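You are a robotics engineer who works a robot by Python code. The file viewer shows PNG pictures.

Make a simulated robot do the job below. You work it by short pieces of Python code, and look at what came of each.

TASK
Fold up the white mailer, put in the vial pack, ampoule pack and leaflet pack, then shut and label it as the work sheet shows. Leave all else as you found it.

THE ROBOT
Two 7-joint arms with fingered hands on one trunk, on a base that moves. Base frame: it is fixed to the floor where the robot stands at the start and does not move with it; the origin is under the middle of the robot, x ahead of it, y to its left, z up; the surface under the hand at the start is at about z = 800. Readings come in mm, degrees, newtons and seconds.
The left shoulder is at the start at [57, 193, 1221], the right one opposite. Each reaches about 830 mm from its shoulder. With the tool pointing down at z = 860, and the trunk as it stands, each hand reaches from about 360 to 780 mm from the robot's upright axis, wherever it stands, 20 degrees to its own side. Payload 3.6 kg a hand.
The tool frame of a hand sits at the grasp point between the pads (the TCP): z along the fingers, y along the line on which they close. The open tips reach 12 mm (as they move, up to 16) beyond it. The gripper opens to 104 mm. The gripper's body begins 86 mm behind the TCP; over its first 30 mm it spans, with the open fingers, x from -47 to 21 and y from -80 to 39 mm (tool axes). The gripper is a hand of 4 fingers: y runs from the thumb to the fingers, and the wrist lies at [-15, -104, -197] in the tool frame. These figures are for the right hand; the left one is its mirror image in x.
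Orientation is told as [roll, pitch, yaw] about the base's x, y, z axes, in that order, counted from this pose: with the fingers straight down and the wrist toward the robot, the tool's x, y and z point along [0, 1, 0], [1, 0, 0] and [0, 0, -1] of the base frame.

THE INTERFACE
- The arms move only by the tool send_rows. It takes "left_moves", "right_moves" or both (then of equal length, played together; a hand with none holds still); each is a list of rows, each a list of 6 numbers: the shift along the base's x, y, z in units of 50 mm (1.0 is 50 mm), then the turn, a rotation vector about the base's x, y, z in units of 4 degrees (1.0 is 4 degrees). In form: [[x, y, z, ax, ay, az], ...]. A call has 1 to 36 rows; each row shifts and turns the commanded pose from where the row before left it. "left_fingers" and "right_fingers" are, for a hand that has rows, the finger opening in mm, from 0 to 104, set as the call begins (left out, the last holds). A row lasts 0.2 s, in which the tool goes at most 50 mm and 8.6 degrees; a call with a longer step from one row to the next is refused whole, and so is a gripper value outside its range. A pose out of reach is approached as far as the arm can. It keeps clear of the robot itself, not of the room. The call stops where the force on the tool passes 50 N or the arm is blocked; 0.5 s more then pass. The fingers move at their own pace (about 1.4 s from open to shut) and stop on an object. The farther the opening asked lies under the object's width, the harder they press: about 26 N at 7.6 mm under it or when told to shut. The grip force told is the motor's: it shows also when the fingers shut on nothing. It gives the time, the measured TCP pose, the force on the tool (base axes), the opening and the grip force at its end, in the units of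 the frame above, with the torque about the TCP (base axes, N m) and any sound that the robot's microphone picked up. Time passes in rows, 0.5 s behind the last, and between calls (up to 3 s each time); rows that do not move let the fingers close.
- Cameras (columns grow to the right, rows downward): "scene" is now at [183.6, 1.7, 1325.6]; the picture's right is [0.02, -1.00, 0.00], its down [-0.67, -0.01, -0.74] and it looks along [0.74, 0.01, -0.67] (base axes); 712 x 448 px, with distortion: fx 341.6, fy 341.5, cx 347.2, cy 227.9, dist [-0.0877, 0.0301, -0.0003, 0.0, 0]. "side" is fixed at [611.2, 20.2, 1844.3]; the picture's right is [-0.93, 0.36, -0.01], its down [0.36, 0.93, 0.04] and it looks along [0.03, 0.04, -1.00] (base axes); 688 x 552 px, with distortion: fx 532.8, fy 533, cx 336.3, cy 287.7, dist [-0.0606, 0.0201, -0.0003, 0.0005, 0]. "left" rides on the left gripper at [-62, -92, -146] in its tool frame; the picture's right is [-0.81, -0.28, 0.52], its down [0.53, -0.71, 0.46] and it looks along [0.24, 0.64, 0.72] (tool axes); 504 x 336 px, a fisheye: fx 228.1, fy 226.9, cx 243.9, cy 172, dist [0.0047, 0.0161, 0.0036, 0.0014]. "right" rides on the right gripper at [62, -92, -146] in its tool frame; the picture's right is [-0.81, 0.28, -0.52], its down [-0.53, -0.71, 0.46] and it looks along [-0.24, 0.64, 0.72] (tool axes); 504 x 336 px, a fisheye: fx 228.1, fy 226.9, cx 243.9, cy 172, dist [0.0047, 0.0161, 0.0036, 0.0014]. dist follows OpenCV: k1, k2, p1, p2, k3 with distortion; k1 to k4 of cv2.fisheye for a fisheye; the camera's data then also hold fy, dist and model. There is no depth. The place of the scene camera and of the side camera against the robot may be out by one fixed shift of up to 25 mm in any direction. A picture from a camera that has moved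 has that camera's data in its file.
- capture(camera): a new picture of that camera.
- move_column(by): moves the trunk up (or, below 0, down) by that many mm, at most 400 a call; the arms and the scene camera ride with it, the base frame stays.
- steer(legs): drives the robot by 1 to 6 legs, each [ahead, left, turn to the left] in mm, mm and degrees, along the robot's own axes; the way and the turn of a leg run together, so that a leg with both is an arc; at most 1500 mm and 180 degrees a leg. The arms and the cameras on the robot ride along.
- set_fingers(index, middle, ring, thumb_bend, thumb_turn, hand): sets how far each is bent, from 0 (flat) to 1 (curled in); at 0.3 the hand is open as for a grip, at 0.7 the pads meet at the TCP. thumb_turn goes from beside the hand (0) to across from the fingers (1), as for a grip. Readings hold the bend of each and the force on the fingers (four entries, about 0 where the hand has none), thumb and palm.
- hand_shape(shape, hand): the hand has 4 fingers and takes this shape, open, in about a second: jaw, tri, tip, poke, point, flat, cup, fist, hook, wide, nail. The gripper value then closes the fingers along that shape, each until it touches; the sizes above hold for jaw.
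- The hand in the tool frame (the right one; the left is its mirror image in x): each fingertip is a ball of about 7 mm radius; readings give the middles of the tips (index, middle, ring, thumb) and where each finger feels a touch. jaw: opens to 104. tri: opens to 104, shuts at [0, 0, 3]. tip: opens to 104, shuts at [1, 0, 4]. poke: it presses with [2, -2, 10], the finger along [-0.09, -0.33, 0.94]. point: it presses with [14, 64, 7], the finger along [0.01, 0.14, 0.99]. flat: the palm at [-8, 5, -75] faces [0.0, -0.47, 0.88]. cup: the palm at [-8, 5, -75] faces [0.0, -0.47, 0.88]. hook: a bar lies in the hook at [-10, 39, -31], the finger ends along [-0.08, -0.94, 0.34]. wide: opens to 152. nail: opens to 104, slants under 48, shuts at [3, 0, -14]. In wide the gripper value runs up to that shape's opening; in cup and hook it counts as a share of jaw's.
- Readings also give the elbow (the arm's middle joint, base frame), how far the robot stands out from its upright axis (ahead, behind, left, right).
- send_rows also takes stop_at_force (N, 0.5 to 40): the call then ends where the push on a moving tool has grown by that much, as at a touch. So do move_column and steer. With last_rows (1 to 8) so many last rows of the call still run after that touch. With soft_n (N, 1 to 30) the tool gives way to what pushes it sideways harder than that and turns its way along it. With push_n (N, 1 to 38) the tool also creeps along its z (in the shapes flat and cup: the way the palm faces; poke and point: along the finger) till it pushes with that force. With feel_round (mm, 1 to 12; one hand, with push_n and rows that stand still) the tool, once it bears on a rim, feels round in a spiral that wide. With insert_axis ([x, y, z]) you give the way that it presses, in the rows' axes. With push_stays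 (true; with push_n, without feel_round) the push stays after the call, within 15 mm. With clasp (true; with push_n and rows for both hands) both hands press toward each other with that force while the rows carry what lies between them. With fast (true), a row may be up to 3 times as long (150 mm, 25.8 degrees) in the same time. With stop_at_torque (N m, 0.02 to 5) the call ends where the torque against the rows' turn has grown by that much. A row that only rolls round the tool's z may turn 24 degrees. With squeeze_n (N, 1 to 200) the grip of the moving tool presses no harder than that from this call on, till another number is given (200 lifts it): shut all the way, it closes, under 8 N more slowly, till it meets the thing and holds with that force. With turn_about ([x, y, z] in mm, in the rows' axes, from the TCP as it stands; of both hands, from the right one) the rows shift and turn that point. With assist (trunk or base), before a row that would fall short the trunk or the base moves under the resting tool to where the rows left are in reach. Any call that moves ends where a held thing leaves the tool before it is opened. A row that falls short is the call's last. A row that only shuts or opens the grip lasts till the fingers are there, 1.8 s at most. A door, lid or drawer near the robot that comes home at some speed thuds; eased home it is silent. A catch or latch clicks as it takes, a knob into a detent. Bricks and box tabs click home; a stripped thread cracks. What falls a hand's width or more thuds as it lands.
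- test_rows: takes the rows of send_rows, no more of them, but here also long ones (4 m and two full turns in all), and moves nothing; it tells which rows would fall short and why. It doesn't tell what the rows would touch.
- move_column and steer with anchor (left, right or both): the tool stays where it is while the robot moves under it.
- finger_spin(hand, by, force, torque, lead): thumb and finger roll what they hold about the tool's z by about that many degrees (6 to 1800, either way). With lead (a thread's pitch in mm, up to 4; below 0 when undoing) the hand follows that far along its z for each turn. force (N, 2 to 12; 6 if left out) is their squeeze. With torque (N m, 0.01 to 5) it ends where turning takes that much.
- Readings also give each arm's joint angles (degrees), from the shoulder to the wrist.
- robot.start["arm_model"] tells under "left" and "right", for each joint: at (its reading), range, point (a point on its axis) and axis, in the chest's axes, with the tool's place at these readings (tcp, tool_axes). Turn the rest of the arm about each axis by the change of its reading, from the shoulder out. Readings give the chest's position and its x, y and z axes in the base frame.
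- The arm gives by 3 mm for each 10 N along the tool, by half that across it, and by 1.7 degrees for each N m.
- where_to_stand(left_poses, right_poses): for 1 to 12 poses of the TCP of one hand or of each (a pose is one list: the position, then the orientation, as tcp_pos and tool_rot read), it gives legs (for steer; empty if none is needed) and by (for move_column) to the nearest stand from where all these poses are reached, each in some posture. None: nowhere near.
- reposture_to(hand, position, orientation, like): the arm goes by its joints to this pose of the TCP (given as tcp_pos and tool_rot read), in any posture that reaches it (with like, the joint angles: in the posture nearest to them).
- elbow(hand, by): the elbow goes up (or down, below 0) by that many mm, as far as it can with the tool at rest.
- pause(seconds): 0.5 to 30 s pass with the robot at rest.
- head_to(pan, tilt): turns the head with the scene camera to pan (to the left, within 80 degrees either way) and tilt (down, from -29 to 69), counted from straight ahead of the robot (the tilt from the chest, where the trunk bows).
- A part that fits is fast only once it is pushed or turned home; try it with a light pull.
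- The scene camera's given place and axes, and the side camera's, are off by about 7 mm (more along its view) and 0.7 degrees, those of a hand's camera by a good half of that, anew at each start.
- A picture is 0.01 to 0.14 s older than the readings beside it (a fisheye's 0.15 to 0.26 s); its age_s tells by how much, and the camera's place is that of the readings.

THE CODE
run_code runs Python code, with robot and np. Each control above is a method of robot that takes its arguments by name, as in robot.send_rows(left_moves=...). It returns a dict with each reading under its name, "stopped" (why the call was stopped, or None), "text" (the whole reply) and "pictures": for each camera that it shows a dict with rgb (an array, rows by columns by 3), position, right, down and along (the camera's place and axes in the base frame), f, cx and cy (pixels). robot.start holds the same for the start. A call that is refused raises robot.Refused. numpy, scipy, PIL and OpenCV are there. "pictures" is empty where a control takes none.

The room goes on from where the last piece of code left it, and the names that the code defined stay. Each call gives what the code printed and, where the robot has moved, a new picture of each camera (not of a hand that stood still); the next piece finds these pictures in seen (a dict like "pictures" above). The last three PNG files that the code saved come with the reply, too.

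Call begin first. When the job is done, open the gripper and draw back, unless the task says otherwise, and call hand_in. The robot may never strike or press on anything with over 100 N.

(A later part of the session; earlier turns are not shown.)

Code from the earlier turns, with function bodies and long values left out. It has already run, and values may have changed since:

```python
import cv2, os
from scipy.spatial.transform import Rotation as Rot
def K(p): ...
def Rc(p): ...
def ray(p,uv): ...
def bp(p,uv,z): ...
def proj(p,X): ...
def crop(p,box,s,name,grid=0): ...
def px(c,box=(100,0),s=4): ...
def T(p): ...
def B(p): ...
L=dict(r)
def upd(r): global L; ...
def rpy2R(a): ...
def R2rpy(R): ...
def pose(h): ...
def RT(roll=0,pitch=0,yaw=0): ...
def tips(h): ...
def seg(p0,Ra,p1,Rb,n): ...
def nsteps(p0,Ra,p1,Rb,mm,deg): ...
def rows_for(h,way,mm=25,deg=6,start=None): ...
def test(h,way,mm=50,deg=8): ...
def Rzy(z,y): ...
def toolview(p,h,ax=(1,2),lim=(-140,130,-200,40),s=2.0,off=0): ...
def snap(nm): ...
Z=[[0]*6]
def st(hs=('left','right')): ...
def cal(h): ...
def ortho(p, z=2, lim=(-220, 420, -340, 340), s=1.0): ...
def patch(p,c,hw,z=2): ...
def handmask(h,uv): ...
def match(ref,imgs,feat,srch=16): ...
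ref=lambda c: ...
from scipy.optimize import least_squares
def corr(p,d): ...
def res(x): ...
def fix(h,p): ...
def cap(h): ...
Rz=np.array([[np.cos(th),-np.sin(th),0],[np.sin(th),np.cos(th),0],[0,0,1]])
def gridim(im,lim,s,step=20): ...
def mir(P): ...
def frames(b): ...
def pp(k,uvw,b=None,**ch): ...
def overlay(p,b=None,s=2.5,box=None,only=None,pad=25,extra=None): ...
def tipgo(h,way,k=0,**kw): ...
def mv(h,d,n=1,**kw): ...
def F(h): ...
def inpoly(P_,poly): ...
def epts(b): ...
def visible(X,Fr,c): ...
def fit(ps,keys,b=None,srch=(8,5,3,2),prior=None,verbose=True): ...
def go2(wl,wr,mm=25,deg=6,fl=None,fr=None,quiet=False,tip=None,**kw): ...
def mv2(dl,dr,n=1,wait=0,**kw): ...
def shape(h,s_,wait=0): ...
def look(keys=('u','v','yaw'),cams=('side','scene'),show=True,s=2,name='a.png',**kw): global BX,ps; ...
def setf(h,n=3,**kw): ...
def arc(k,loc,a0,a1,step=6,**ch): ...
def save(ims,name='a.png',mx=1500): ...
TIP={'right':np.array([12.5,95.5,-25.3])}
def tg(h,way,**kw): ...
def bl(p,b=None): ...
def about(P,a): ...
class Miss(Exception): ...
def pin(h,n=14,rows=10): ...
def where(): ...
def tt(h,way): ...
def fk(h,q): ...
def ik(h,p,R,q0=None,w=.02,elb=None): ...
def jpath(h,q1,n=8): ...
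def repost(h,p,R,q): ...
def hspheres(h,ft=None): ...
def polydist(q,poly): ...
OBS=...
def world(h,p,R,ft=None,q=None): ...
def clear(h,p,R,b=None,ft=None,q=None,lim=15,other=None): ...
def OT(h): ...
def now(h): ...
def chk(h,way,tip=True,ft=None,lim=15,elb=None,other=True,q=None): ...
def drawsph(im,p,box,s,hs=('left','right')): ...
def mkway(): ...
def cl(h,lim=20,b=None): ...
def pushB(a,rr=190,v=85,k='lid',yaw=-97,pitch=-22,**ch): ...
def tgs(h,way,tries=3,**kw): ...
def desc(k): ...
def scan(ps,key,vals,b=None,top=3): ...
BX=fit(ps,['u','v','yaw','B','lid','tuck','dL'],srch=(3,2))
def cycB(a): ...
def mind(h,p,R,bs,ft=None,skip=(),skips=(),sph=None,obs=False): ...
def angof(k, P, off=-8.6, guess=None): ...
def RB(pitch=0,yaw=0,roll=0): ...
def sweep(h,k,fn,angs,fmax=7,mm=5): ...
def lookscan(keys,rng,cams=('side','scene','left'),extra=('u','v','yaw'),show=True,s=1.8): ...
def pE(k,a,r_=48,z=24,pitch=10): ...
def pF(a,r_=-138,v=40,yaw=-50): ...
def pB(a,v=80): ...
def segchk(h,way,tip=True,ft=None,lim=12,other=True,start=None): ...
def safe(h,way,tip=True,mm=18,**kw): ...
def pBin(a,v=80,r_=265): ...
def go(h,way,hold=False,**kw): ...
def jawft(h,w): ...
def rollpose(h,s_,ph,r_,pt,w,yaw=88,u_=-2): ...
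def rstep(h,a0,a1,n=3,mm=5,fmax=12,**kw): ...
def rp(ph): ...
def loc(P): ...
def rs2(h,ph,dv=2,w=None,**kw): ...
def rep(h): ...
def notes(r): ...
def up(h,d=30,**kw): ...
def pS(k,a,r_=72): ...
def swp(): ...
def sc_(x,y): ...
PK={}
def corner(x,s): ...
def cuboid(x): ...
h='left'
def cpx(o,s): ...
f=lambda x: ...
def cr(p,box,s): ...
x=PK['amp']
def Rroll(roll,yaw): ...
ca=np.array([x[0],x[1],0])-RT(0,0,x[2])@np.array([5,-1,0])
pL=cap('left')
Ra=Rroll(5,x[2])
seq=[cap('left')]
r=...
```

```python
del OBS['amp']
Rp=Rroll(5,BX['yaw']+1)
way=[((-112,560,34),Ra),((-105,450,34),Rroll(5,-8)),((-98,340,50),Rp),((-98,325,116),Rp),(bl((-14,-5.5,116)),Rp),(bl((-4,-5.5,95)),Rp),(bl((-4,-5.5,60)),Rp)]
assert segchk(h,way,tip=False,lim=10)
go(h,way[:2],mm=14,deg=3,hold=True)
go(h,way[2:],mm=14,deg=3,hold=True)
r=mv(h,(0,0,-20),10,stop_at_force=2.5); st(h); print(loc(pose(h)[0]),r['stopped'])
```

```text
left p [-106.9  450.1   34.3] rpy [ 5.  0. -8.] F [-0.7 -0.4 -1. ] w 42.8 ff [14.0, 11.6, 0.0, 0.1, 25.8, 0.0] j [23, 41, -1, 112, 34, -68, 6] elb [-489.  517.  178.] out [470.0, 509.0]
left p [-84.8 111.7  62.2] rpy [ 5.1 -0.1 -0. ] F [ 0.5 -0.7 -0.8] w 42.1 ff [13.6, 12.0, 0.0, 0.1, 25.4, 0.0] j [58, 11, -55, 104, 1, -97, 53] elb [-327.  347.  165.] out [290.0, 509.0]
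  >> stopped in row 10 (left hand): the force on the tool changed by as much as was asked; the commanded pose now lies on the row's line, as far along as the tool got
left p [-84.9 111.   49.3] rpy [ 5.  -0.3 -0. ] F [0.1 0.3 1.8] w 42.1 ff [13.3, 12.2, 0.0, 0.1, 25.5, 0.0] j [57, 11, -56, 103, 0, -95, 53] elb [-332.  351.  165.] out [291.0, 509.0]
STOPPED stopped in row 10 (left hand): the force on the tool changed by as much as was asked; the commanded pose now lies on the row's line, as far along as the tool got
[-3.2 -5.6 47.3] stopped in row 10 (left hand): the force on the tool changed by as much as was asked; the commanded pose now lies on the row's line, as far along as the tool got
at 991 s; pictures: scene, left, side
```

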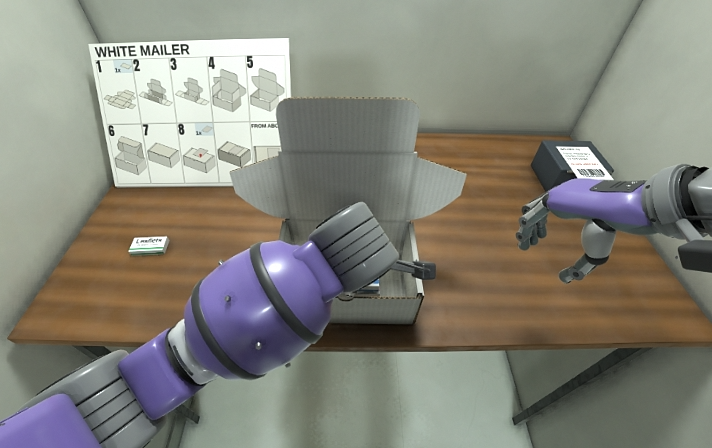

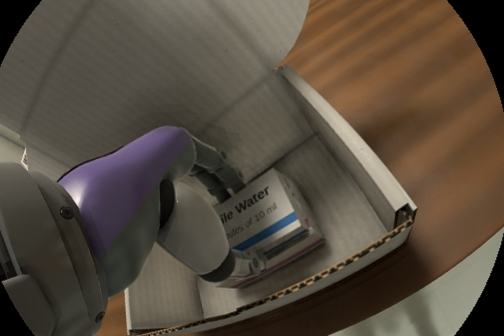

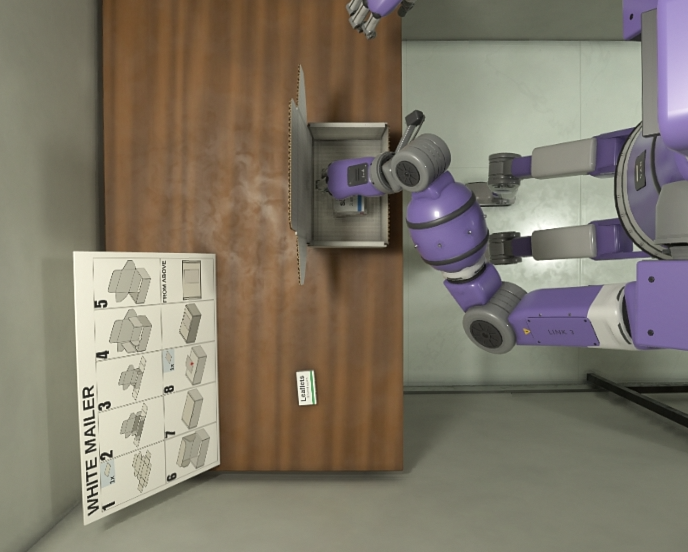

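```python
r=upd(robot.send_rows(left_moves=Z*4,left_fingers=70)); notes(r); st(h)
go(h,[(bl((-4,-5,80)),Rp),(bl((-14,-5,122)),Rp)],mm=10,deg=3,quiet=True)
x=PK['leaf']; Rl_=RT(0,0,x[2]); cl_=np.array([x[0],x[1]-1,0])+[1,0,0]
safe(h,[((-100,360,122),RB()),((-40,470,90),Rl_),(cl_+[0,0,50],Rl_)],tip=False,mm=22,f=56)
go(h,[(cl_+[0,0,26],Rl_)],mm=6,stop_at_force=4); print(tips(h)[[0,1,3]])
pL=cap('left'); save([overlay(pL,s=3,box=(130,130,380,336),extra=np.vstack([cuboid(PK[k]) for k in ('leaf',)]))],'a.png')
```

```text
left p [-86.1 111.6  48.4] rpy [ 5.  -0.2 -0. ] F [ 0.4  0.4 -0.9] w 71.0 ff [0.1, 0.0, 0.0, 0.0, 0.0, 0.0] j [57, 11, -56, 103, 0, -95, 53] elb [-331.  347.  162.] out [291.0, 509.0]
left p [  0.4 498.4  50.6] rpy [0.1 0.4 4.1] F [-0.  -0.4 -1. ] w 56.1 ff [0.0, 0.0, 0.1, 0.0, 0.0, 0.0] j [51, 48, -22, 85, 42, -61, 17] elb [-391.  537.  232.] out [488.0, 509.0]
left p [  2.4 500.9  25.9] rpy [ 0.1 -0.3  4.1] F [ 0.5  0.4 -0.7] w 56.1 ff [0.0, 0.0, 0.1, 0.1, 0.0, 0.1] j [49, 46, -23, 82, 41, -57, 16] elb [-391.  531.  226.] out [483.0, 509.0]
[[ 37.2 493.9  22. ]
 [ 37.4 512.2  22.6]
 [-33.9 498.1  23.2]]
at 1001 s; pictures: scene, left, side, a.png
```

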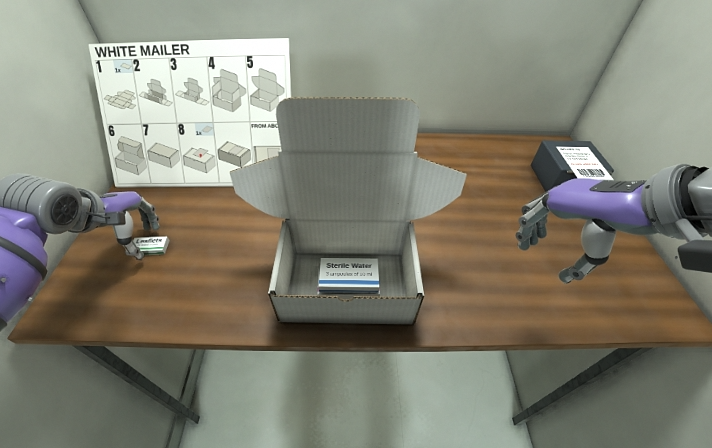

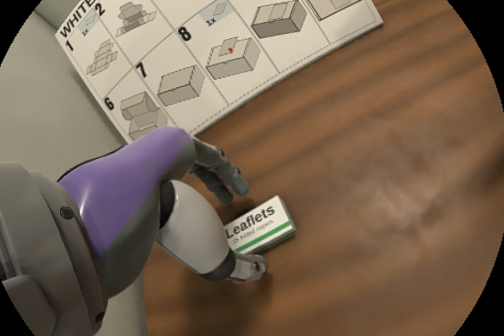

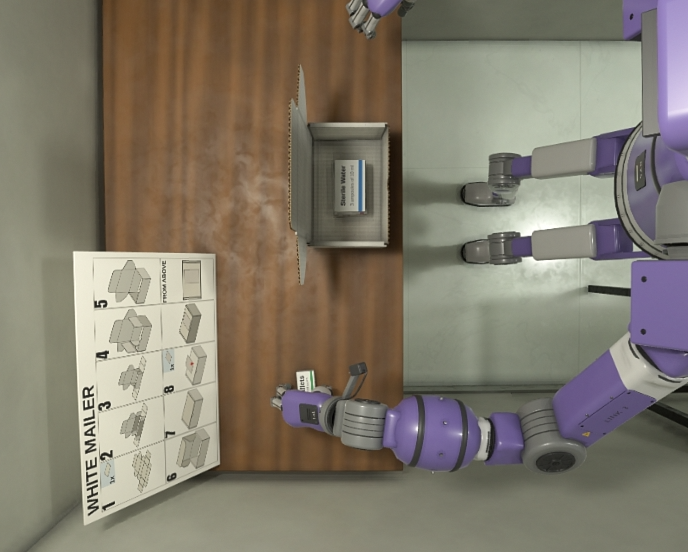

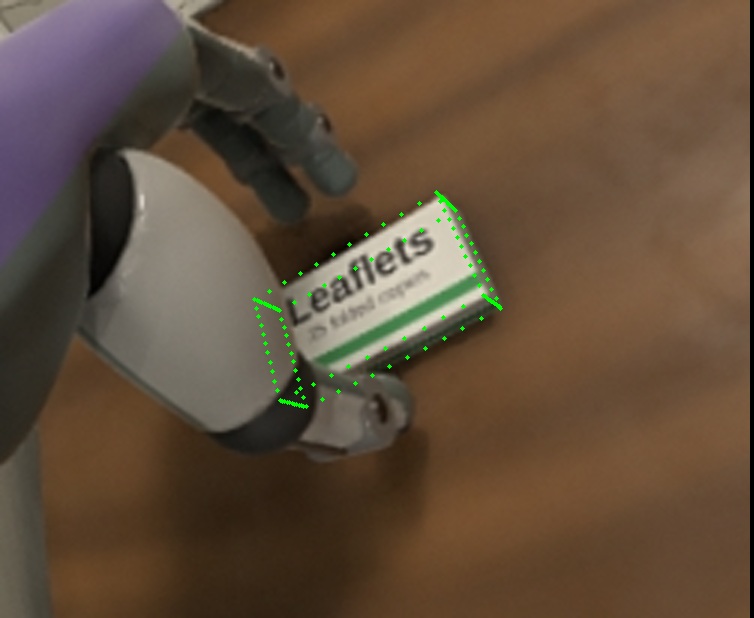

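```python
r=mv(h,(-1.5,0,-18),12,stop_at_force=2.5); st(h); print(tips(h)[[0,1,3]])
if r['stopped']: mv(h,(0,0,.5),1)
r=upd(robot.send_rows(left_moves=Z*6,left_fingers=0)); notes(r); st(h); print(tips(h)[[0,1,3]],L['left_touch'],L['left_grip_force'])
Pg,Rg=pose(h)
seq=[cap('left')]
mv(h,(0,0,8),2); seq.append(cap('left')); st(h)
for i in range(2):
    r=upd(robot.pause(seconds=2.5)); notes(r); seq.append(cap('left')); st(h); print(L['left_fingertips'],L['left_touch'],L['left_mean force'])
save([cr(p,(220,150,340,300),3) for p in seq],'a.png',mx=1900)
```

```text
>> stopped in row 12 (left hand): the force on the tool changed by as much as was asked; the commanded pose now lies on the row's line, as far along as the tool got
left p [  1.1 500.5  10.9] rpy [ 0.2 -0.2  4.1] F [-0.  -0.8  0.1] w 55.6 ff [0.0, 0.1, 0.1, 0.0, 0.4, 0.0] j [49, 45, -23, 80, 40, -55, 15] elb [-390.  526.  221.] out [479.0, 509.0]
STOPPED stopped in row 12 (left hand): the force on the tool changed by as much as was asked; the commanded pose now lies on the row's line, as far along as the tool got
[[ 35.9 493.5   6.9]
 [ 35.7 512.5   6.8]
 [-35.2 497.7   8.3]]
left p [  1.  500.6  11. ] rpy [ 0.2 -0.2  4.1] F [0.  0.5 0.8] w 24.7 ff [13.0, 11.7, 0.0, 0.0, 25.0, 0.0] j [49, 45, -23, 80, 40, -55, 15] elb [-390.  526.  221.] out [479.0, 509.0]
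[[ 21.  493.4   6.1]
 [ 19.4 510.7   7.6]
 [-22.7 498.7   7.8]] [[-8.5, 14.9, 4.3], [9.0, 15.7, 4.4], None, [0.0, -18.6, 3.6]] 25.6
left p [  0.8 501.   21.1] rpy [ 0.2 -0.3  4.1] F [-0.  -0.2 -0.6] w 22.2 ff [13.2, 12.1, 0.0, 0.1, 25.1, 0.0] j [49, 46, -23, 81, 40, -56, 15] elb [-394.  530.  221.] out [481.0, 509.0]
left p [  0.9 501.2  21.1] rpy [ 0.2 -0.3  4.1] F [ 0.4 -0.4 -0.1] w 22.2 ff [13.1, 12.2, 0.0, 0.0, 25.2, 0.0] j [49, 46, -23, 81, 40, -56, 15] elb [-394.  530.  221.] out [481.0, 509.0]
[[-8.1, 18.8, 3.7], [8.8, 19.1, 3.5], [24.9, -3.5, -66.9], [-0.2, -23.8, 3.1]] [[-7.6, 15.0, 4.0], [9.2, 14.7, 3.9], None, [-0.3, -18.2, 3.2]] [0.09, 0.18, -0.14]
left p [  0.9 501.2  21.1] rpy [ 0.2 -0.3  4.1] F [-0.3 -0.6  0.6] w 22.1 ff [13.2, 12.6, 0.0, 0.0, 25.6, 0.1] j [49, 46, -23, 81, 40, -56, 15] elb [-394.  530.  221.] out [481.0, 509.0]
[[-8.1, 18.8, 3.7], [8.8, 19.1, 3.5], [24.9, -3.5, -66.9], [-0.2, -23.8, 3.1]] [[-8.3, 14.5, 3.8], [9.0, 15.6, 4.4], None, [-0.3, -19.4, 3.2]] [-0.06, 0.04, -0.08]
at 1011 s; pictures: scene, left, side, a.png
```

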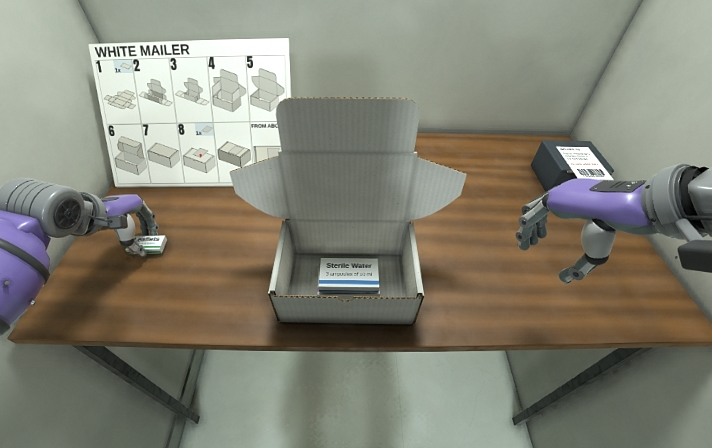

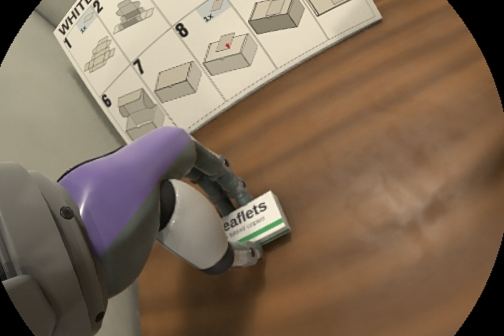

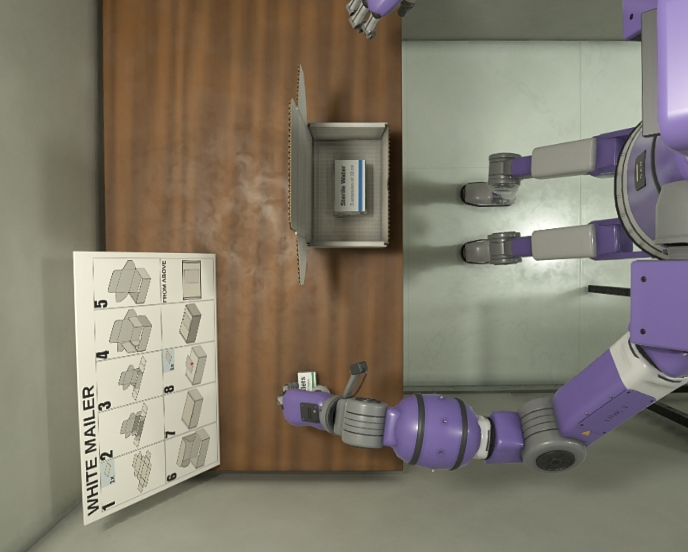

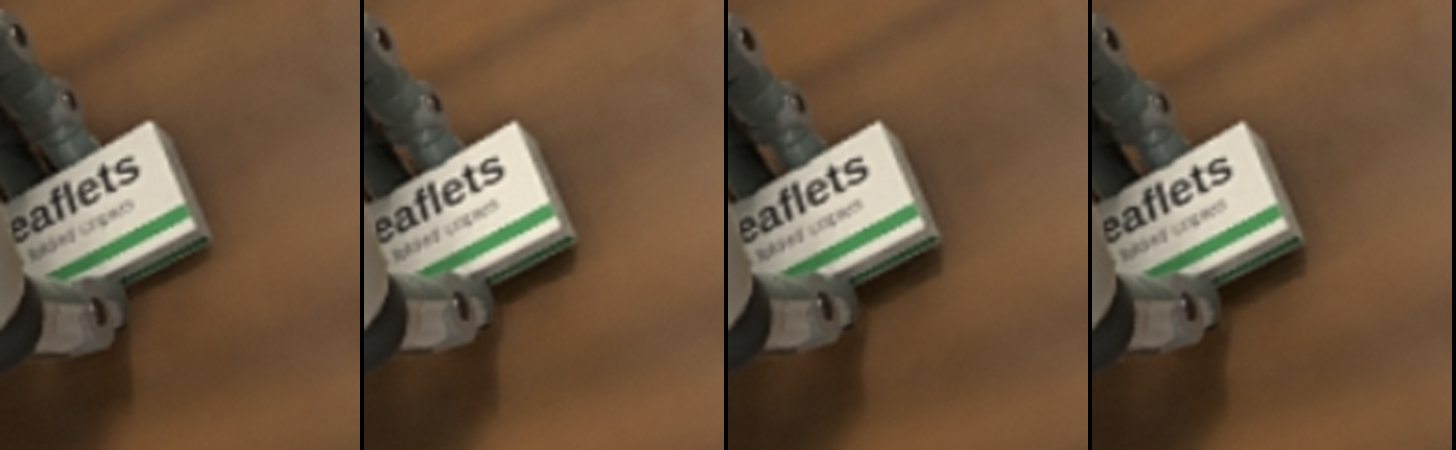

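```python
del OBS['leaf']
Rp=RB(0,1)
way=[((-30,460,32),Rl_),((-98,340,45),Rp),((-98,325,114),Rp),(bl((-14,-1,114)),Rp),(bl((-2,-1,100)),Rp),(bl((-2,-1,74)),Rp)]
assert segchk(h,way,tip=False,lim=10)
go(h,way,mm=14,deg=3,hold=True)
r=mv(h,(0,0,-20),12,stop_at_force=2.5); st(h); print(loc(pose(h)[0]),r['stopped'])
assert r['stopped'] and 'force' in r['stopped']
mv(h,(0,0,.7),1)
r=upd(robot.send_rows(left_moves=Z*4,left_fingers=52)); notes(r); st(h)
go(h,[(bl((-3,-1,90)),Rp),(bl((-14,-1,122)),Rp)],mm=10,deg=3,quiet=True)
go(h,[((-110,360,125),RB())],mm=25)
look(keys=('u','v','yaw'),cams=('side','scene'),s=3)
```

```text
left p [-84.6 114.5  74.1] rpy [-0.1  0.2  0.3] F [ 0.3 -0.7 -1.4] w 22.1 ff [13.0, 12.6, 0.0, 0.0, 25.6, 0.0] j [58, 13, -53, 108, 6, -96, 55] elb [-326.  361.  171.] out [307.0, 509.0]
  >> stopped in row 9 (left hand): the force on the tool changed by as much as was asked; the commanded pose now lies on the row's line, as far along as the tool got
left p [-83.6 114.9  63.9] rpy [-0.1  0.2  0.3] F [-0.4  0.3  0.5] w 22.5 ff [14.4, 12.1, 0.1, 0.0, 26.4, 0.1] j [57, 13, -53, 107, 5, -94, 55] elb [-330.  366.  168.] out [308.0, 509.0]
STOPPED stopped in row 9 (left hand): the force on the tool changed by as much as was asked; the commanded pose now lies on the row's line, as far along as the tool got
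[-1.9 -1.7 61.9] stopped in row 9 (left hand): the force on the tool changed by as much as was asked; the commanded pose now lies on the row's line, as far along as the tool got
left p [-83.4 114.9  64. ] rpy [-0.1  0.2  0.3] F [-0.7 -0.3  0.4] w 52.1 ff [0.0, 0.0, 0.0, 0.0, 0.1, 0.0] j [57, 13, -53, 107, 5, -94, 55] elb [-330.  366.  168.] out [308.0, 509.0]
left p [-109.1  360.7  126.4] rpy [-0.2 -0.4 -0.9] F [-0.5  0.4  0.4] w 52.1 ff [0.0, 0.0, 0.0, 0.0, 0.0, 0.0] j [41, 51, -21, 127, 35, -83, 40] elb [-426.  552.  229.] out [508.0, 508.0]
{'u': -82.0, 'v': 116.6, 'yaw': -0.6} n 376 med 0.42
at 1029 s; pictures: scene, left, side, a.png
```

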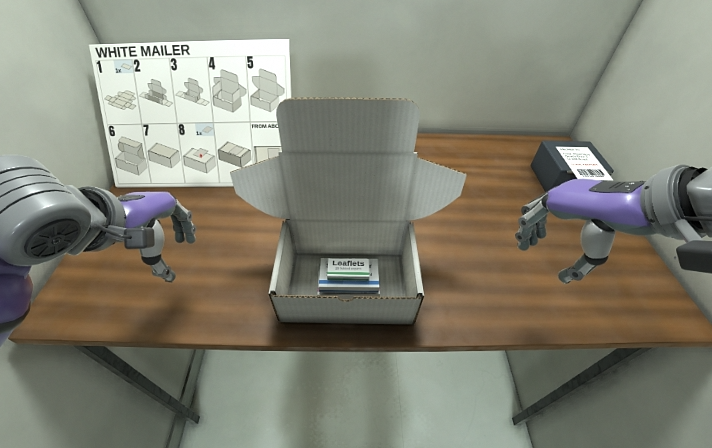

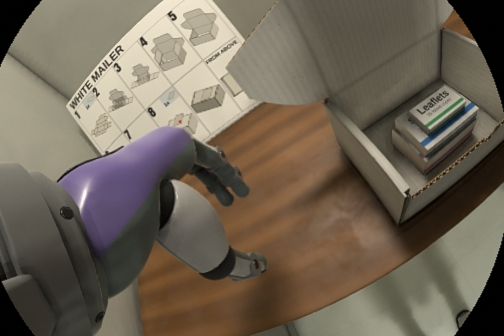

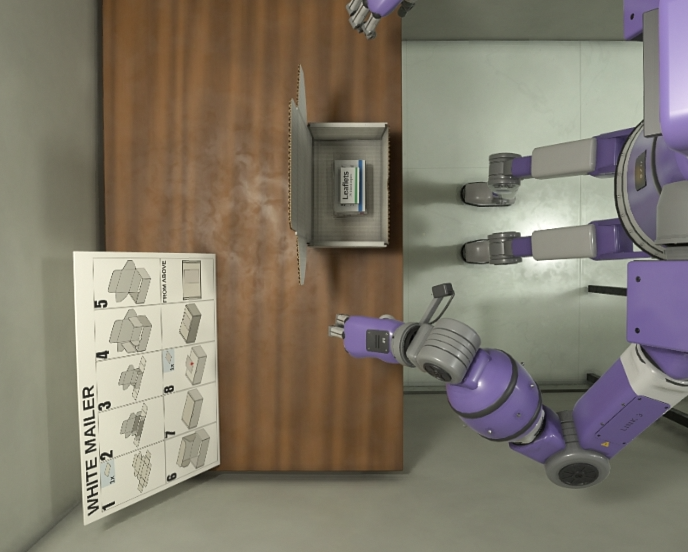

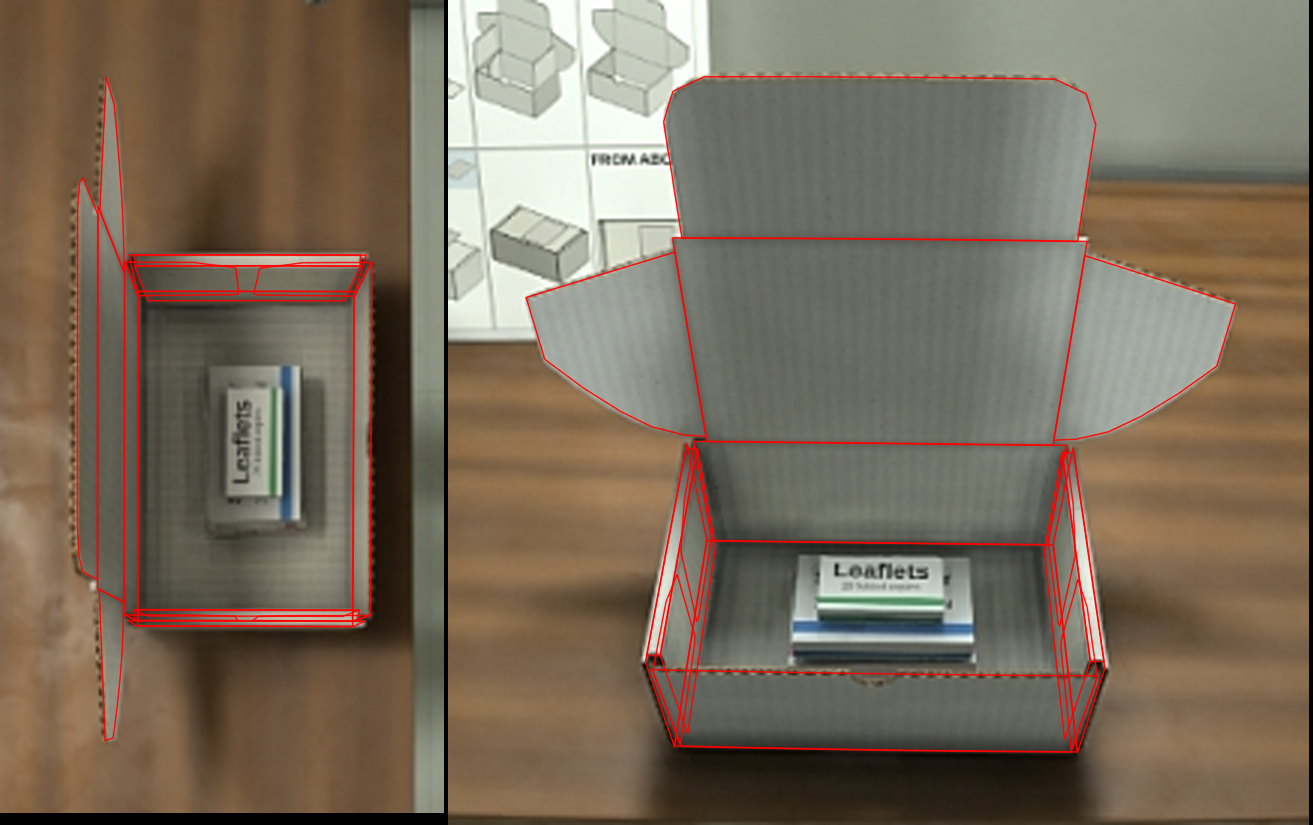

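```python
OBS['stack']=(tuple(bl((-37,-52,0)).round()),tuple(bl((28,52,64)).round()))
pSc,pSd=cap('scene'),cap('side')
def tri(obs_,x0):
    s=least_squares(lambda X:np.concatenate([proj(p,B(X[None]))[0]-uv for p,uv in obs_]),x0); return s.x,np.abs(s.fun).max()
TL=tri([(pSc,(88.7,44.2)),(pSd,(84.2,524.3))],[250,650,300]); TR=tri([(pSc,(288.6,38.5)),(pSd,(72.8,251.7))],[250,240,300]); BL=tri([(pSc,(115,187)),(pSd,(219.3,465.3))],[200,650,0])
print(TL,TR,BL)
SH=(TL[0],TR[0]-TL[0],BL[0]-TL[0])
def rect(p,a=(0,1),b=(0,1),s=3):
    Wd=np.linalg.norm(SH[1]); Hh=np.linalg.norm(SH[2])
    A,Bb=np.meshgrid(np.arange(a[0],a[1],1/(Wd*s)),np.arange(b[0],b[1],1/(Hh*s)))
    X=SH[0]+A[...,None]*SH[1]+Bb[...,None]*SH[2]
    uv=proj(p,B(X.reshape(-1,3))).reshape(A.shape+(2,)).astype(np.float32)
    return cv2.remap(p['rgb'],uv[...,0],uv[...,1],cv2.INTER_CUBIC)
way=[((-20,440,110),RT(0,0,0)),((95,430,60),RT(0,-10,10))]
print(R2rpy(RT(0,-10,10)), RT(0,-10,10)[:,2])
chk(h,way,tip=False,lim=40)
save([rect(pSd,(0,1),(.5,1),3)],'a.png')
```

```text
(array([327.1, 655.6, 266.1]), np.float64(0.12724716498739497)) (array([329.4, 237.4, 265. ]), np.float64(0.7004526509171001)) (array([178.3, 661.3,   1.5]), np.float64(0.30013550286992086))
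[ -0. -10.  10.] [ 0.2  0.  -1. ]
[-20 440 110]   
[ 95 430  60]   sheet:mid2=25 dL:cam=31
at 1029 s; pictures: a.png
```

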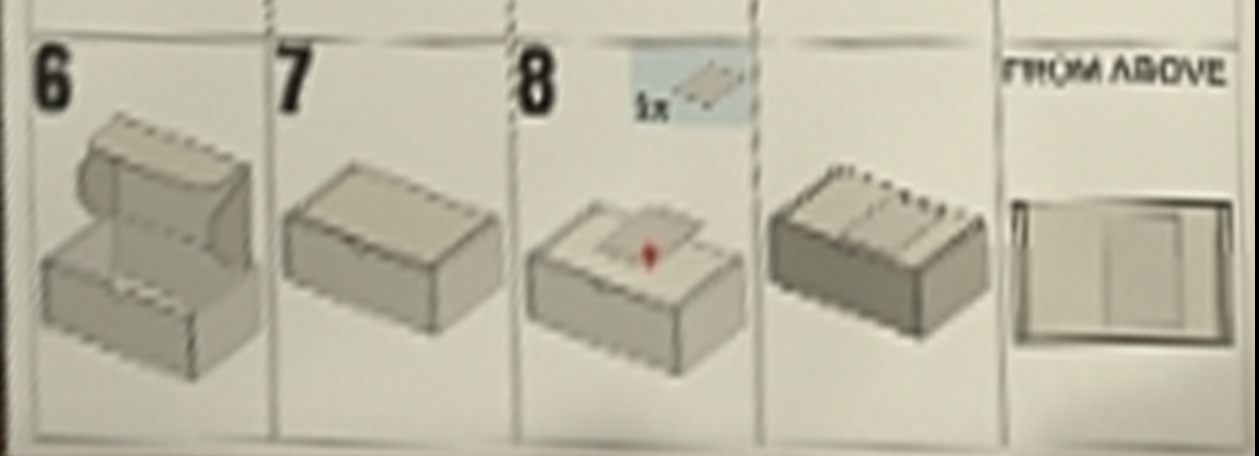

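```python
safe(h,[((-20,440,100),RT(0,0,0)),((90,435,50),RT(0,-12,8))],tip=False,mm=22,f=20)
pL=cap('left')
save([rect(pL,(.38,1),(.5,1),5)],'a.png')
safe(h,[((-20,440,100),RT(0,0,0))],tip=False,mm=22)
```

```text
left p [ 90.2 435.1  50.3] rpy [  0.2 -11.3   8.5] F [0.9 1.1 0.2] w 17.9 ff [0.0, 0.0, 0.1, 0.0, 0.0, 0.1] j [58, 32, -26, 74, 21, -52, 26] elb [-338.  468.  207.] out [422.0, 509.0]
left p [-22.  438.7  98.7] rpy [ 0.4 -0.6 -0. ] F [ 0.2  0.4 -0.4] w 17.9 ff [0.0, 0.0, 0.0, 0.0, 0.1, 0.0] j [49, 49, -22, 101, 40, -70, 24] elb [-397.  540.  236.] out [498.0, 509.0]
at 1033 s; pictures: scene, left, side, a.png
```

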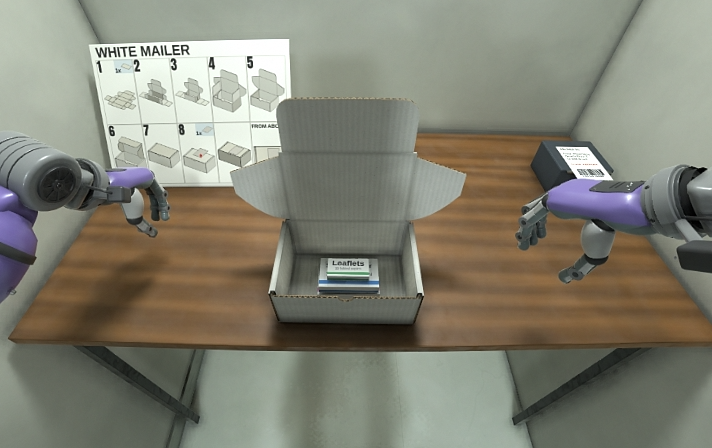

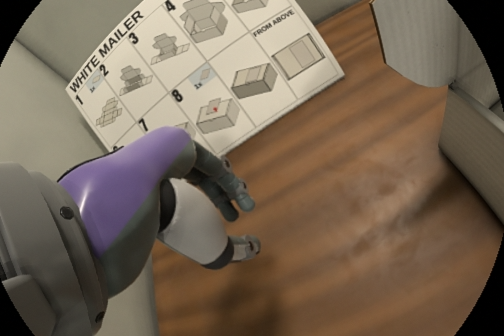

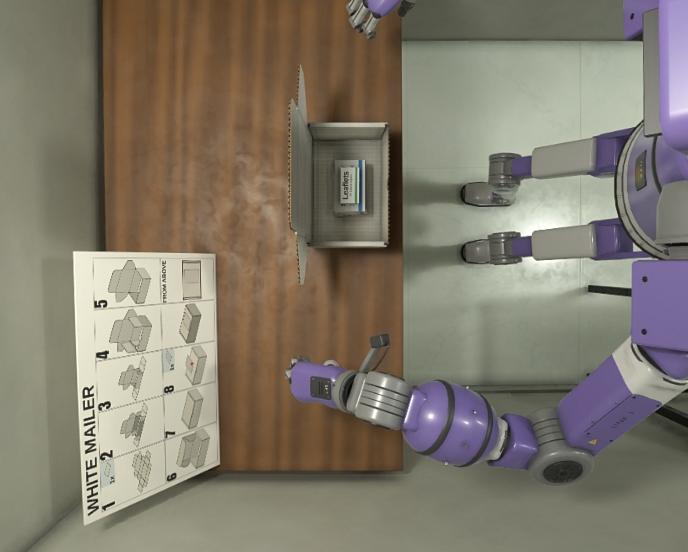

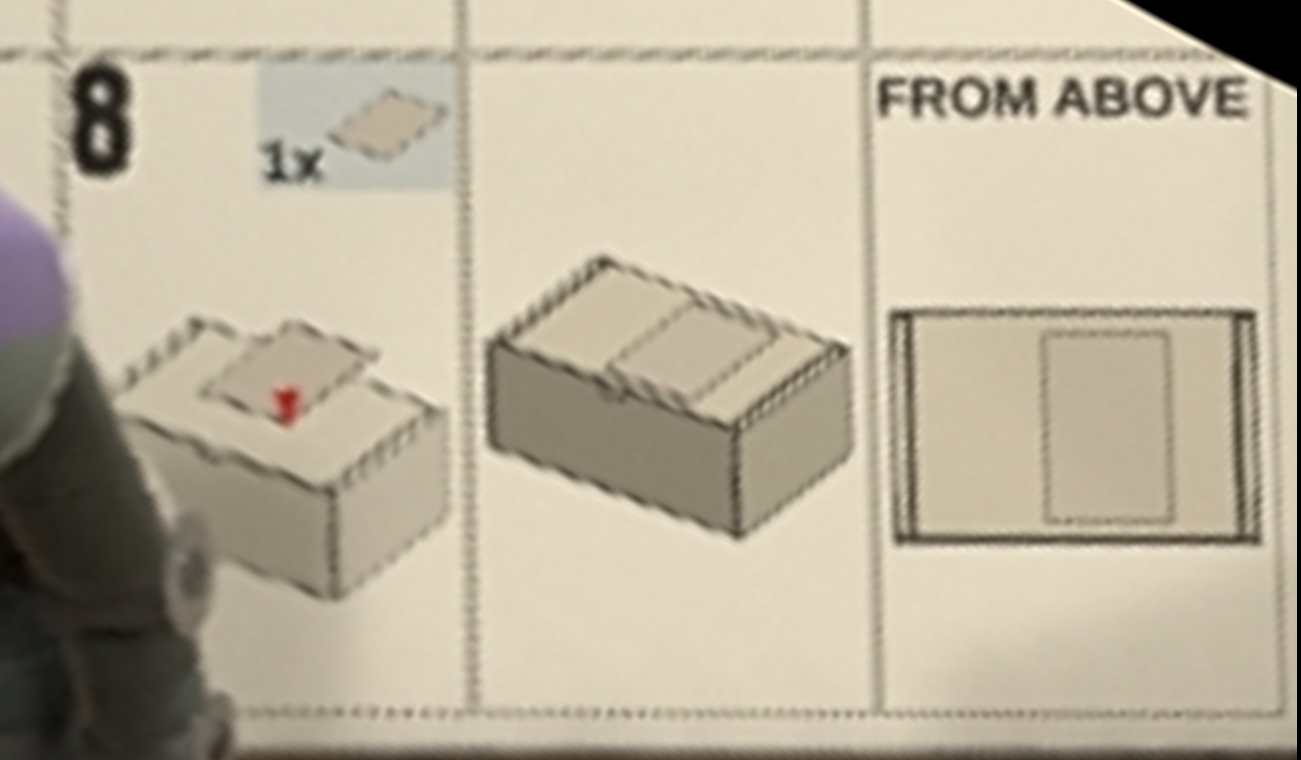

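```python
upd(robot.send_rows(right_moves=Z*5,right_fingers=84)); upd(robot.pause(seconds=.5))
shape('left','point',wait=1)
print(L['right_fingertips'],L['left_fingertips'])
TIP['left']=np.array(L['left_fingertips'][0])
SG={'left':1,'right':-1}
def pinpose(h,roll=25,uc=-6,dz=0,vv=105.5,ft=None):
    ft=np.array(L[h+'_fingertips']) if ft is None else ft
    R=Rroll(-SG[h]*roll,BX['yaw']); d=R@(ft[0]-ft[3]); e=bl((1,0,0))-bl((0,0,0))
    R=Rot.align_vectors([e],[d/np.linalg.norm(d)])[0].as_matrix()@R
    return bl((uc,SG[h]*vv,89.8+7+dz))-R@(ft[0]+ft[3])/2,R
p,R=pinpose('right'); print(p,R2rpy(R))
chk('right',[pinpose('right',dz=30),pinpose('right')],tip=False,lim=20)
def flapP(h,a,d=60,al=238,lid=0):
    k='dL' if h=='left' else 'dR'
    return pp(k,(al,SG[h]*(97.5+d),-8.6),**{k:a,'lid':lid})
h='left'
for pitch,yaw in ((-30,-70),(-45,-80),(-45,-90),(-20,-80),(-60,-85)):
    print('---',pitch,yaw)
    chk(h,[(flapP(h,a,lid=l),RB(pitch,yaw),{'dL':a,'lid':l}) for a,l in ((0,0),(20,12),(60,6),(90,0),(125,-6))],lim=14)
```

```text
[[5.8, 48.9, 5.6], [-11.7, 48.9, 4.9], [-26.7, 49.3, -0.6], [-0.6, -50.1, 3.3]] [[-13.8, 61.9, -1.1], [10.6, -6.9, -57.9], [25.3, -10.1, -62.7], [-18.5, 31.1, -26.7]]
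[-88.9   6.9 101.7] [25.   0.4 -4.5]
[-89.   7. 132.]   dR:mid2=11
[-89.   7. 102.]   rR:thT=-0 sR:thT=0 iR:thT=0 eFR:thT=3 eBR:idxT=3 dR:mid2=10 F:thT=12
--- -30 -70
[  4. 273. 170.] {'dL': 0, 'lid': 0}  dL:idx2=-5
[-33. 273. 167.] {'dL': 20, 'lid': 12}  dL:idxT=0
[-61. 251. 166.] {'dL': 60, 'lid': 6}  dL:idxT=0
[-65. 223. 172.] {'dL': 90, 'lid': 0}  dL:idxT=0
[-51. 186. 177.] {'dL': 125, 'lid': -6}  dL:idxT=0
--- -45 -80
[  4. 273. 170.] {'dL': 0, 'lid': 0}  dL:idx2=-3
[-33. 273. 167.] {'dL': 20, 'lid': 12}  dL:idxT=0
[-61. 251. 166.] {'dL': 60, 'lid': 6}  dL:idxT=0
[-65. 223. 172.] {'dL': 90, 'lid': 0}  dL:idxT=0
[-51. 186. 177.] {'dL': 125, 'lid': -6}  dL:idxT=0
--- -45 -90
[  4. 273. 170.] {'dL': 0, 'lid': 0} IKERR 18 dL:idxT=0
[-33. 273. 167.] {'dL': 20, 'lid': 12}  dL:idxT=0
[-61. 251. 166.] {'dL': 60, 'lid': 6} IKERR 20 dL:idxT=0
[-65. 223. 172.] {'dL': 90, 'lid': 0} IKERR 29 dL:idxT=0
[-51. 186. 177.] {'dL': 125, 'lid': -6} IKERR 28 dL:idxT=0
--- -20 -80
[  4. 273. 170.] {'dL': 0, 'lid': 0}  dL:idx2=-2
[-33. 273. 167.] {'dL': 20, 'lid': 12}  dL:idxT=0
[-61. 251. 166.] {'dL': 60, 'lid': 6}  dL:idxT=0
[-65. 223. 172.] {'dL': 90, 'lid': 0}  dL:idxT=0
[-51. 186. 177.] {'dL': 125, 'lid': -6}  dL:idxT=0
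--- -60 -85
[  4. 273. 170.] {'dL': 0, 'lid': 0} IKERR 23 dL:idx2=-1
[-33. 273. 167.] {'dL': 20, 'lid': 12} IKERR 5 dL:idxT=0
[-61. 251. 166.] {'dL': 60, 'lid': 6}  dL:idxT=0
[-65. 223. 172.] {'dL': 90, 'lid': 0}  dL:idxT=0
[-51. 186. 177.] {'dL': 125, 'lid': -6}  dL:idxT=0
at 1038 s; pictures: scene, right, left, side
```

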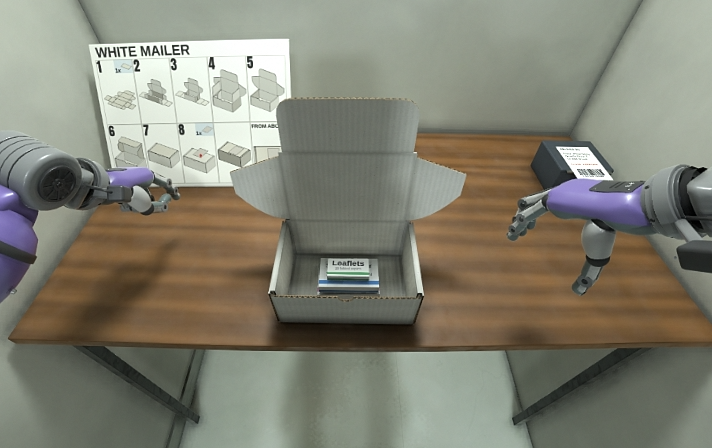

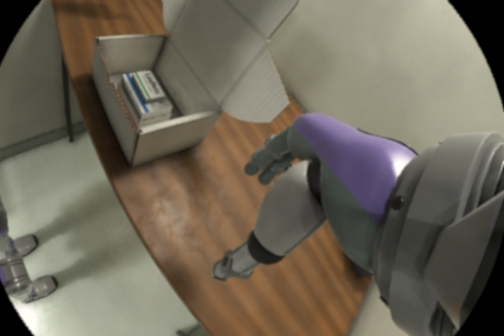

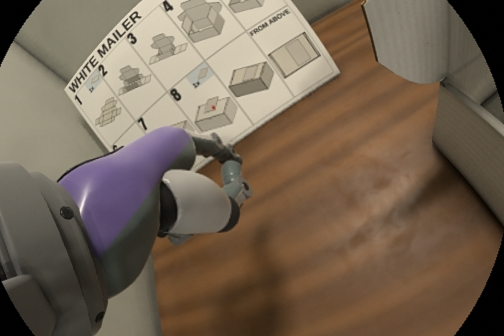

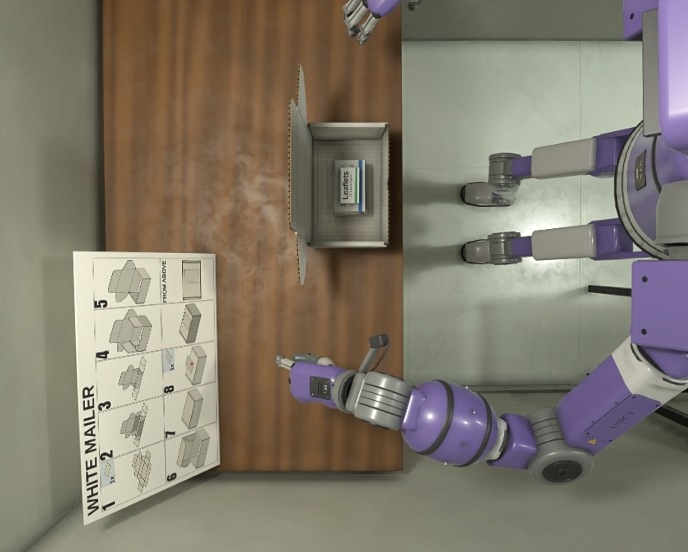

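```python
h='right'
p,R=pinpose(h,dz=30)
safe(h,[((-115,-50,160),R),(p,R)],tip=False,mm=18)
go(h,[pinpose(h,dz=8)],mm=6,quiet=True); upd(robot.pause(seconds=.5))
print(loc(tips(h)))
pR=cap('right'); pSd=cap('side'); pSc=cap('scene')
save([overlay(pR,s=3,only=['sR','rR','iR','F'],extra=tips(h)[[0,3]]),overlay(pSc,s=5,only=['sR','rR','iR'],extra=tips(h)[[0,3]])],'a.png')
```

```text
seg 1 dR:mid2=11@1.0
right p [-88.3   8.  131.4] rpy [24.7  0.4 -4.6] F [-0.1 -0.4 -0.2] w 86.1 ff [0.0, 0.1, 0.0, 0.0, 0.1, 0.0] j [38, 24, -14, 124, 30, -85, 43] elb [-413. -193.  144.] out [498.0, 383.0]
[[  43.5 -106.4  105.1]
 [  42.3 -122.5   98.3]
 [  41.6 -138.4   96.8]
 [ -55.8 -106.3  105.3]]
at 1043 s; pictures: scene, right, side, a.png
```

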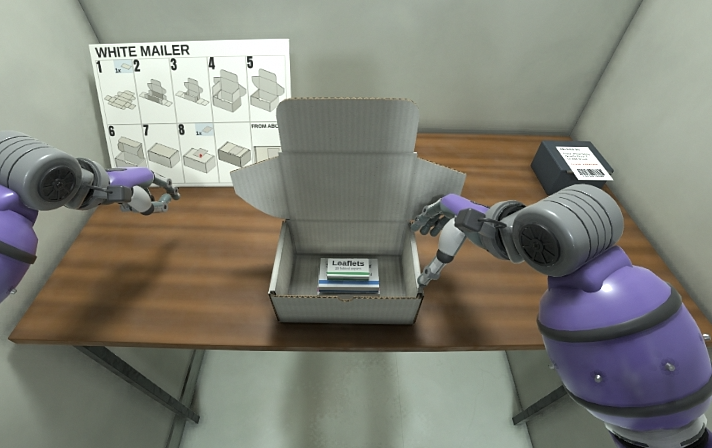

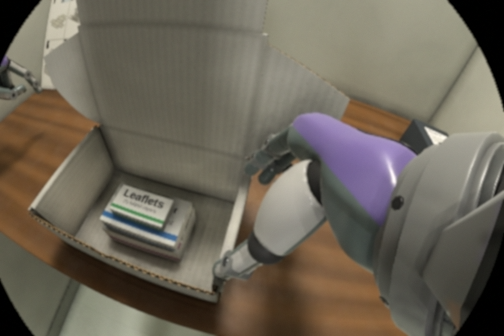

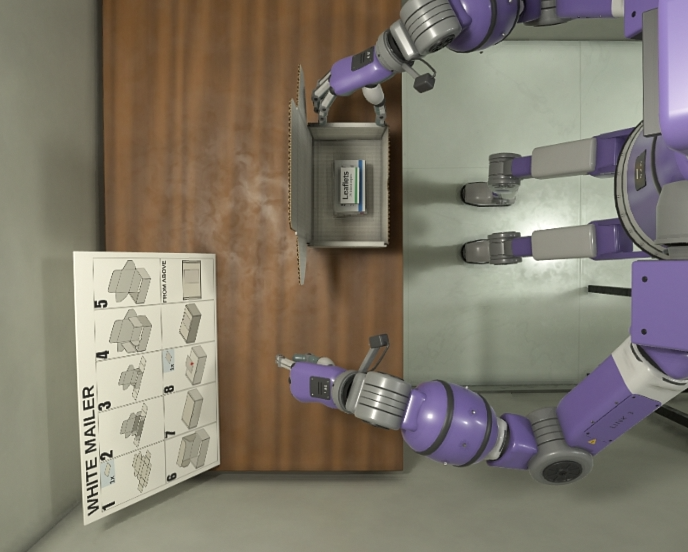

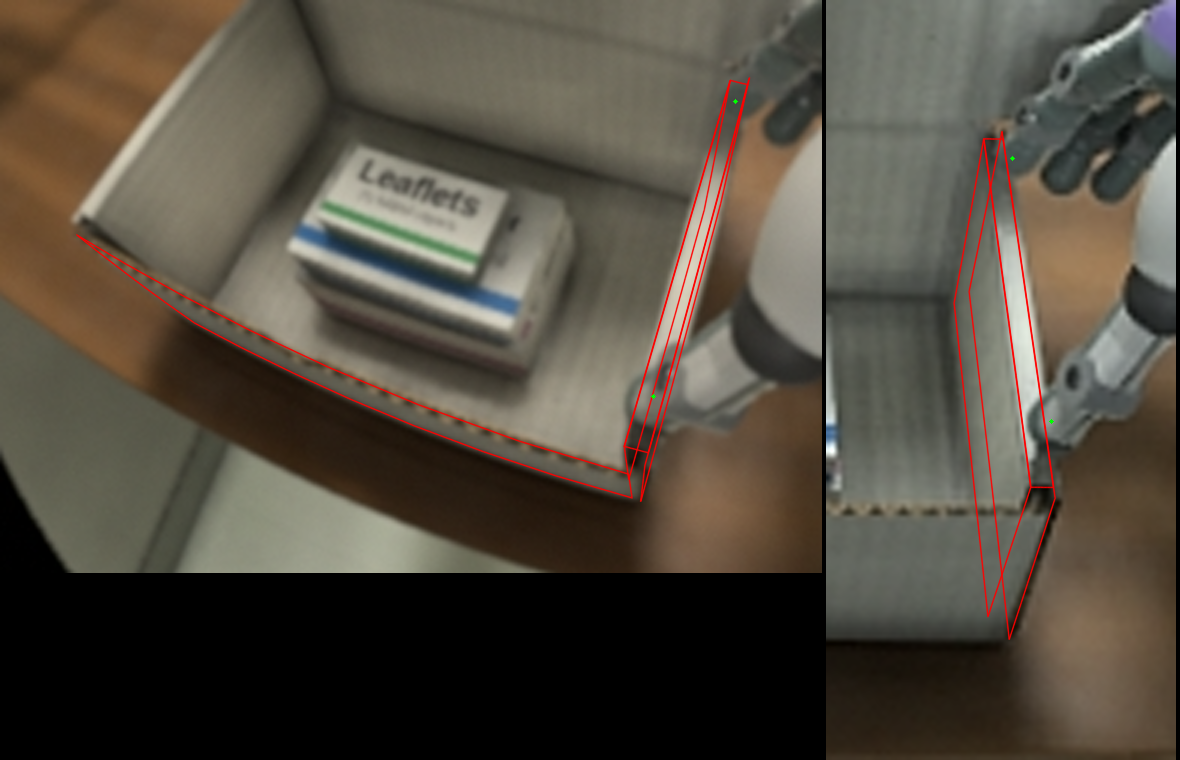

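```python
def press(h,n=13,step=1.5,mx=7):
    r=mv(h,(0,0,-14),10,stop_at_force=2.5); print('touch',loc(tips(h))[[0,3]].ravel().round(1),F(h))
    if not r['stopped']: raise Miss('no touch')
    for i in range(mx):
        r=mv(h,(0,0,-step),1,wait=2); f=Rz.T@np.array(L[h+'_mean force']) if h+'_mean force' in r else F(h)
        print(loc(tips(h))[[0,3]].ravel().round(1),f.round(1),L[h+'_finger forces'])
        if f[2]>n-1.5: break
press('right')
```

```text
>> stopped in row 8 (right hand): the force on the tool changed by as much as was asked; the commanded pose now lies on the row's line, as far along as the tool got
touch [  43.5 -105.3   95.8  -55.8 -105.3   96. ] [-0.5 -0.2  0.5]
[  44.1 -105.4   95.7  -56.8 -105.    95.4] [-0.4 -0.5  2.5] [0.1, 0.0, 0.0, 0.0, 2.4, 0.1]
[  42.6 -106.4   96.3  -57.7 -105.8   97.5] [-0.7 -0.7  4.5] [0.0, 0.0, 0.0, 0.0, 4.9, 0.1]
[  42.2 -106.3   95.8  -57.1 -104.8   97.1] [-0.3 -0.9  8.1] [0.0, 0.1, 0.1, 0.0, 6.9, 0.0]
[  42.2 -106.4   95.5  -57.1 -104.8   97. ] [-0.1 -0.9 11.2] [0.0, 0.1, 0.0, 0.0, 10.3, 0.0]
[  43.7 -107.    96.9  -54.4 -106.1   97.5] [ 0.2 -1.5 12.7] [0.0, 0.1, 0.1, 0.0, 14.7, 0.1]
at 1050 s; pictures: scene, right, side
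```

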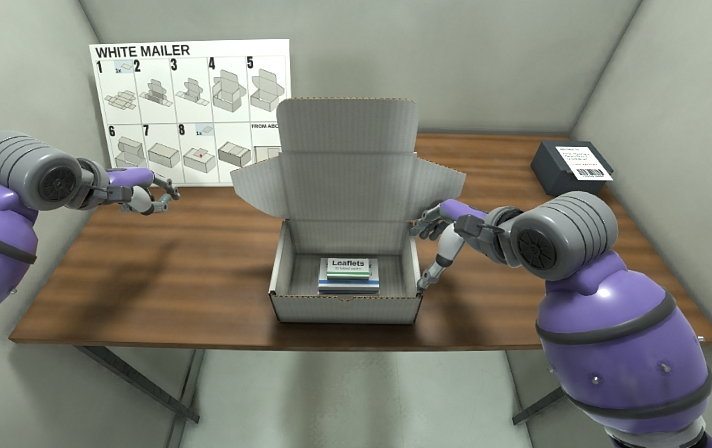

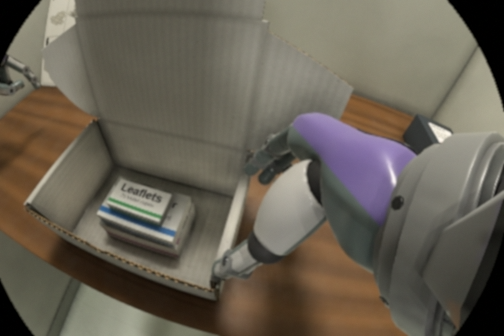

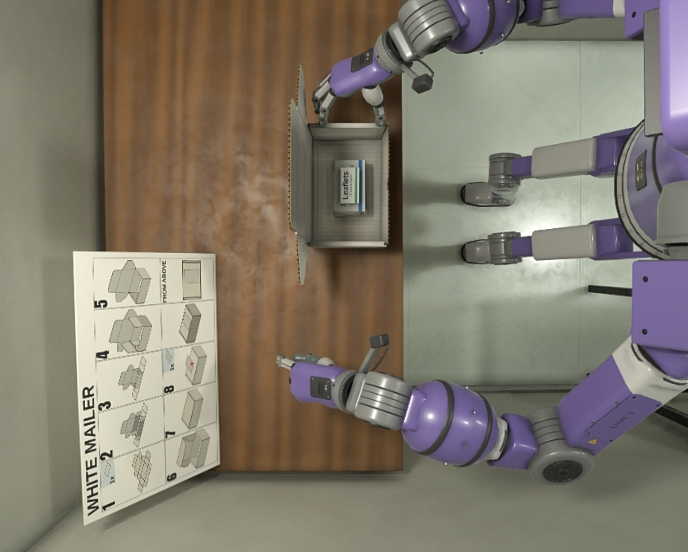

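```python
def rock(h,deg):
    ta=(Rz@(tips(h)[3]-pose(h)[0])).tolist()
    ax=Rz@(bl((0,1,0))-bl((0,0,0)))*deg/4
    r=upd(robot.send_rows(**{h+'_moves':[[0,0,0,*map(float,ax)]]+Z*2},turn_about=ta)); notes(r)
    f=Rz.T@np.array(L[h+'_mean force']); print(loc(tips(h))[[0,3]].ravel().round(1),f.round(1),L[h+'_finger forces'])
for i in range(6):
    rock('right',.8)
    if L['right_finger forces'][0]>6: break
```

```text
[  41.6 -108.3   94.4  -52.2 -108.7   96.1] [-1.3 -4.7 12.9] [2.9, 0.0, 0.0, 0.0, 10.5, 0.0]
[  41.8 -107.4   95.2  -54.9 -108.2   96.7] [-0.1 -4.1 13. ] [7.1, 0.0, 0.0, 0.0, 7.1, 0.0]
at 1052 s; pictures: scene, right, side
```

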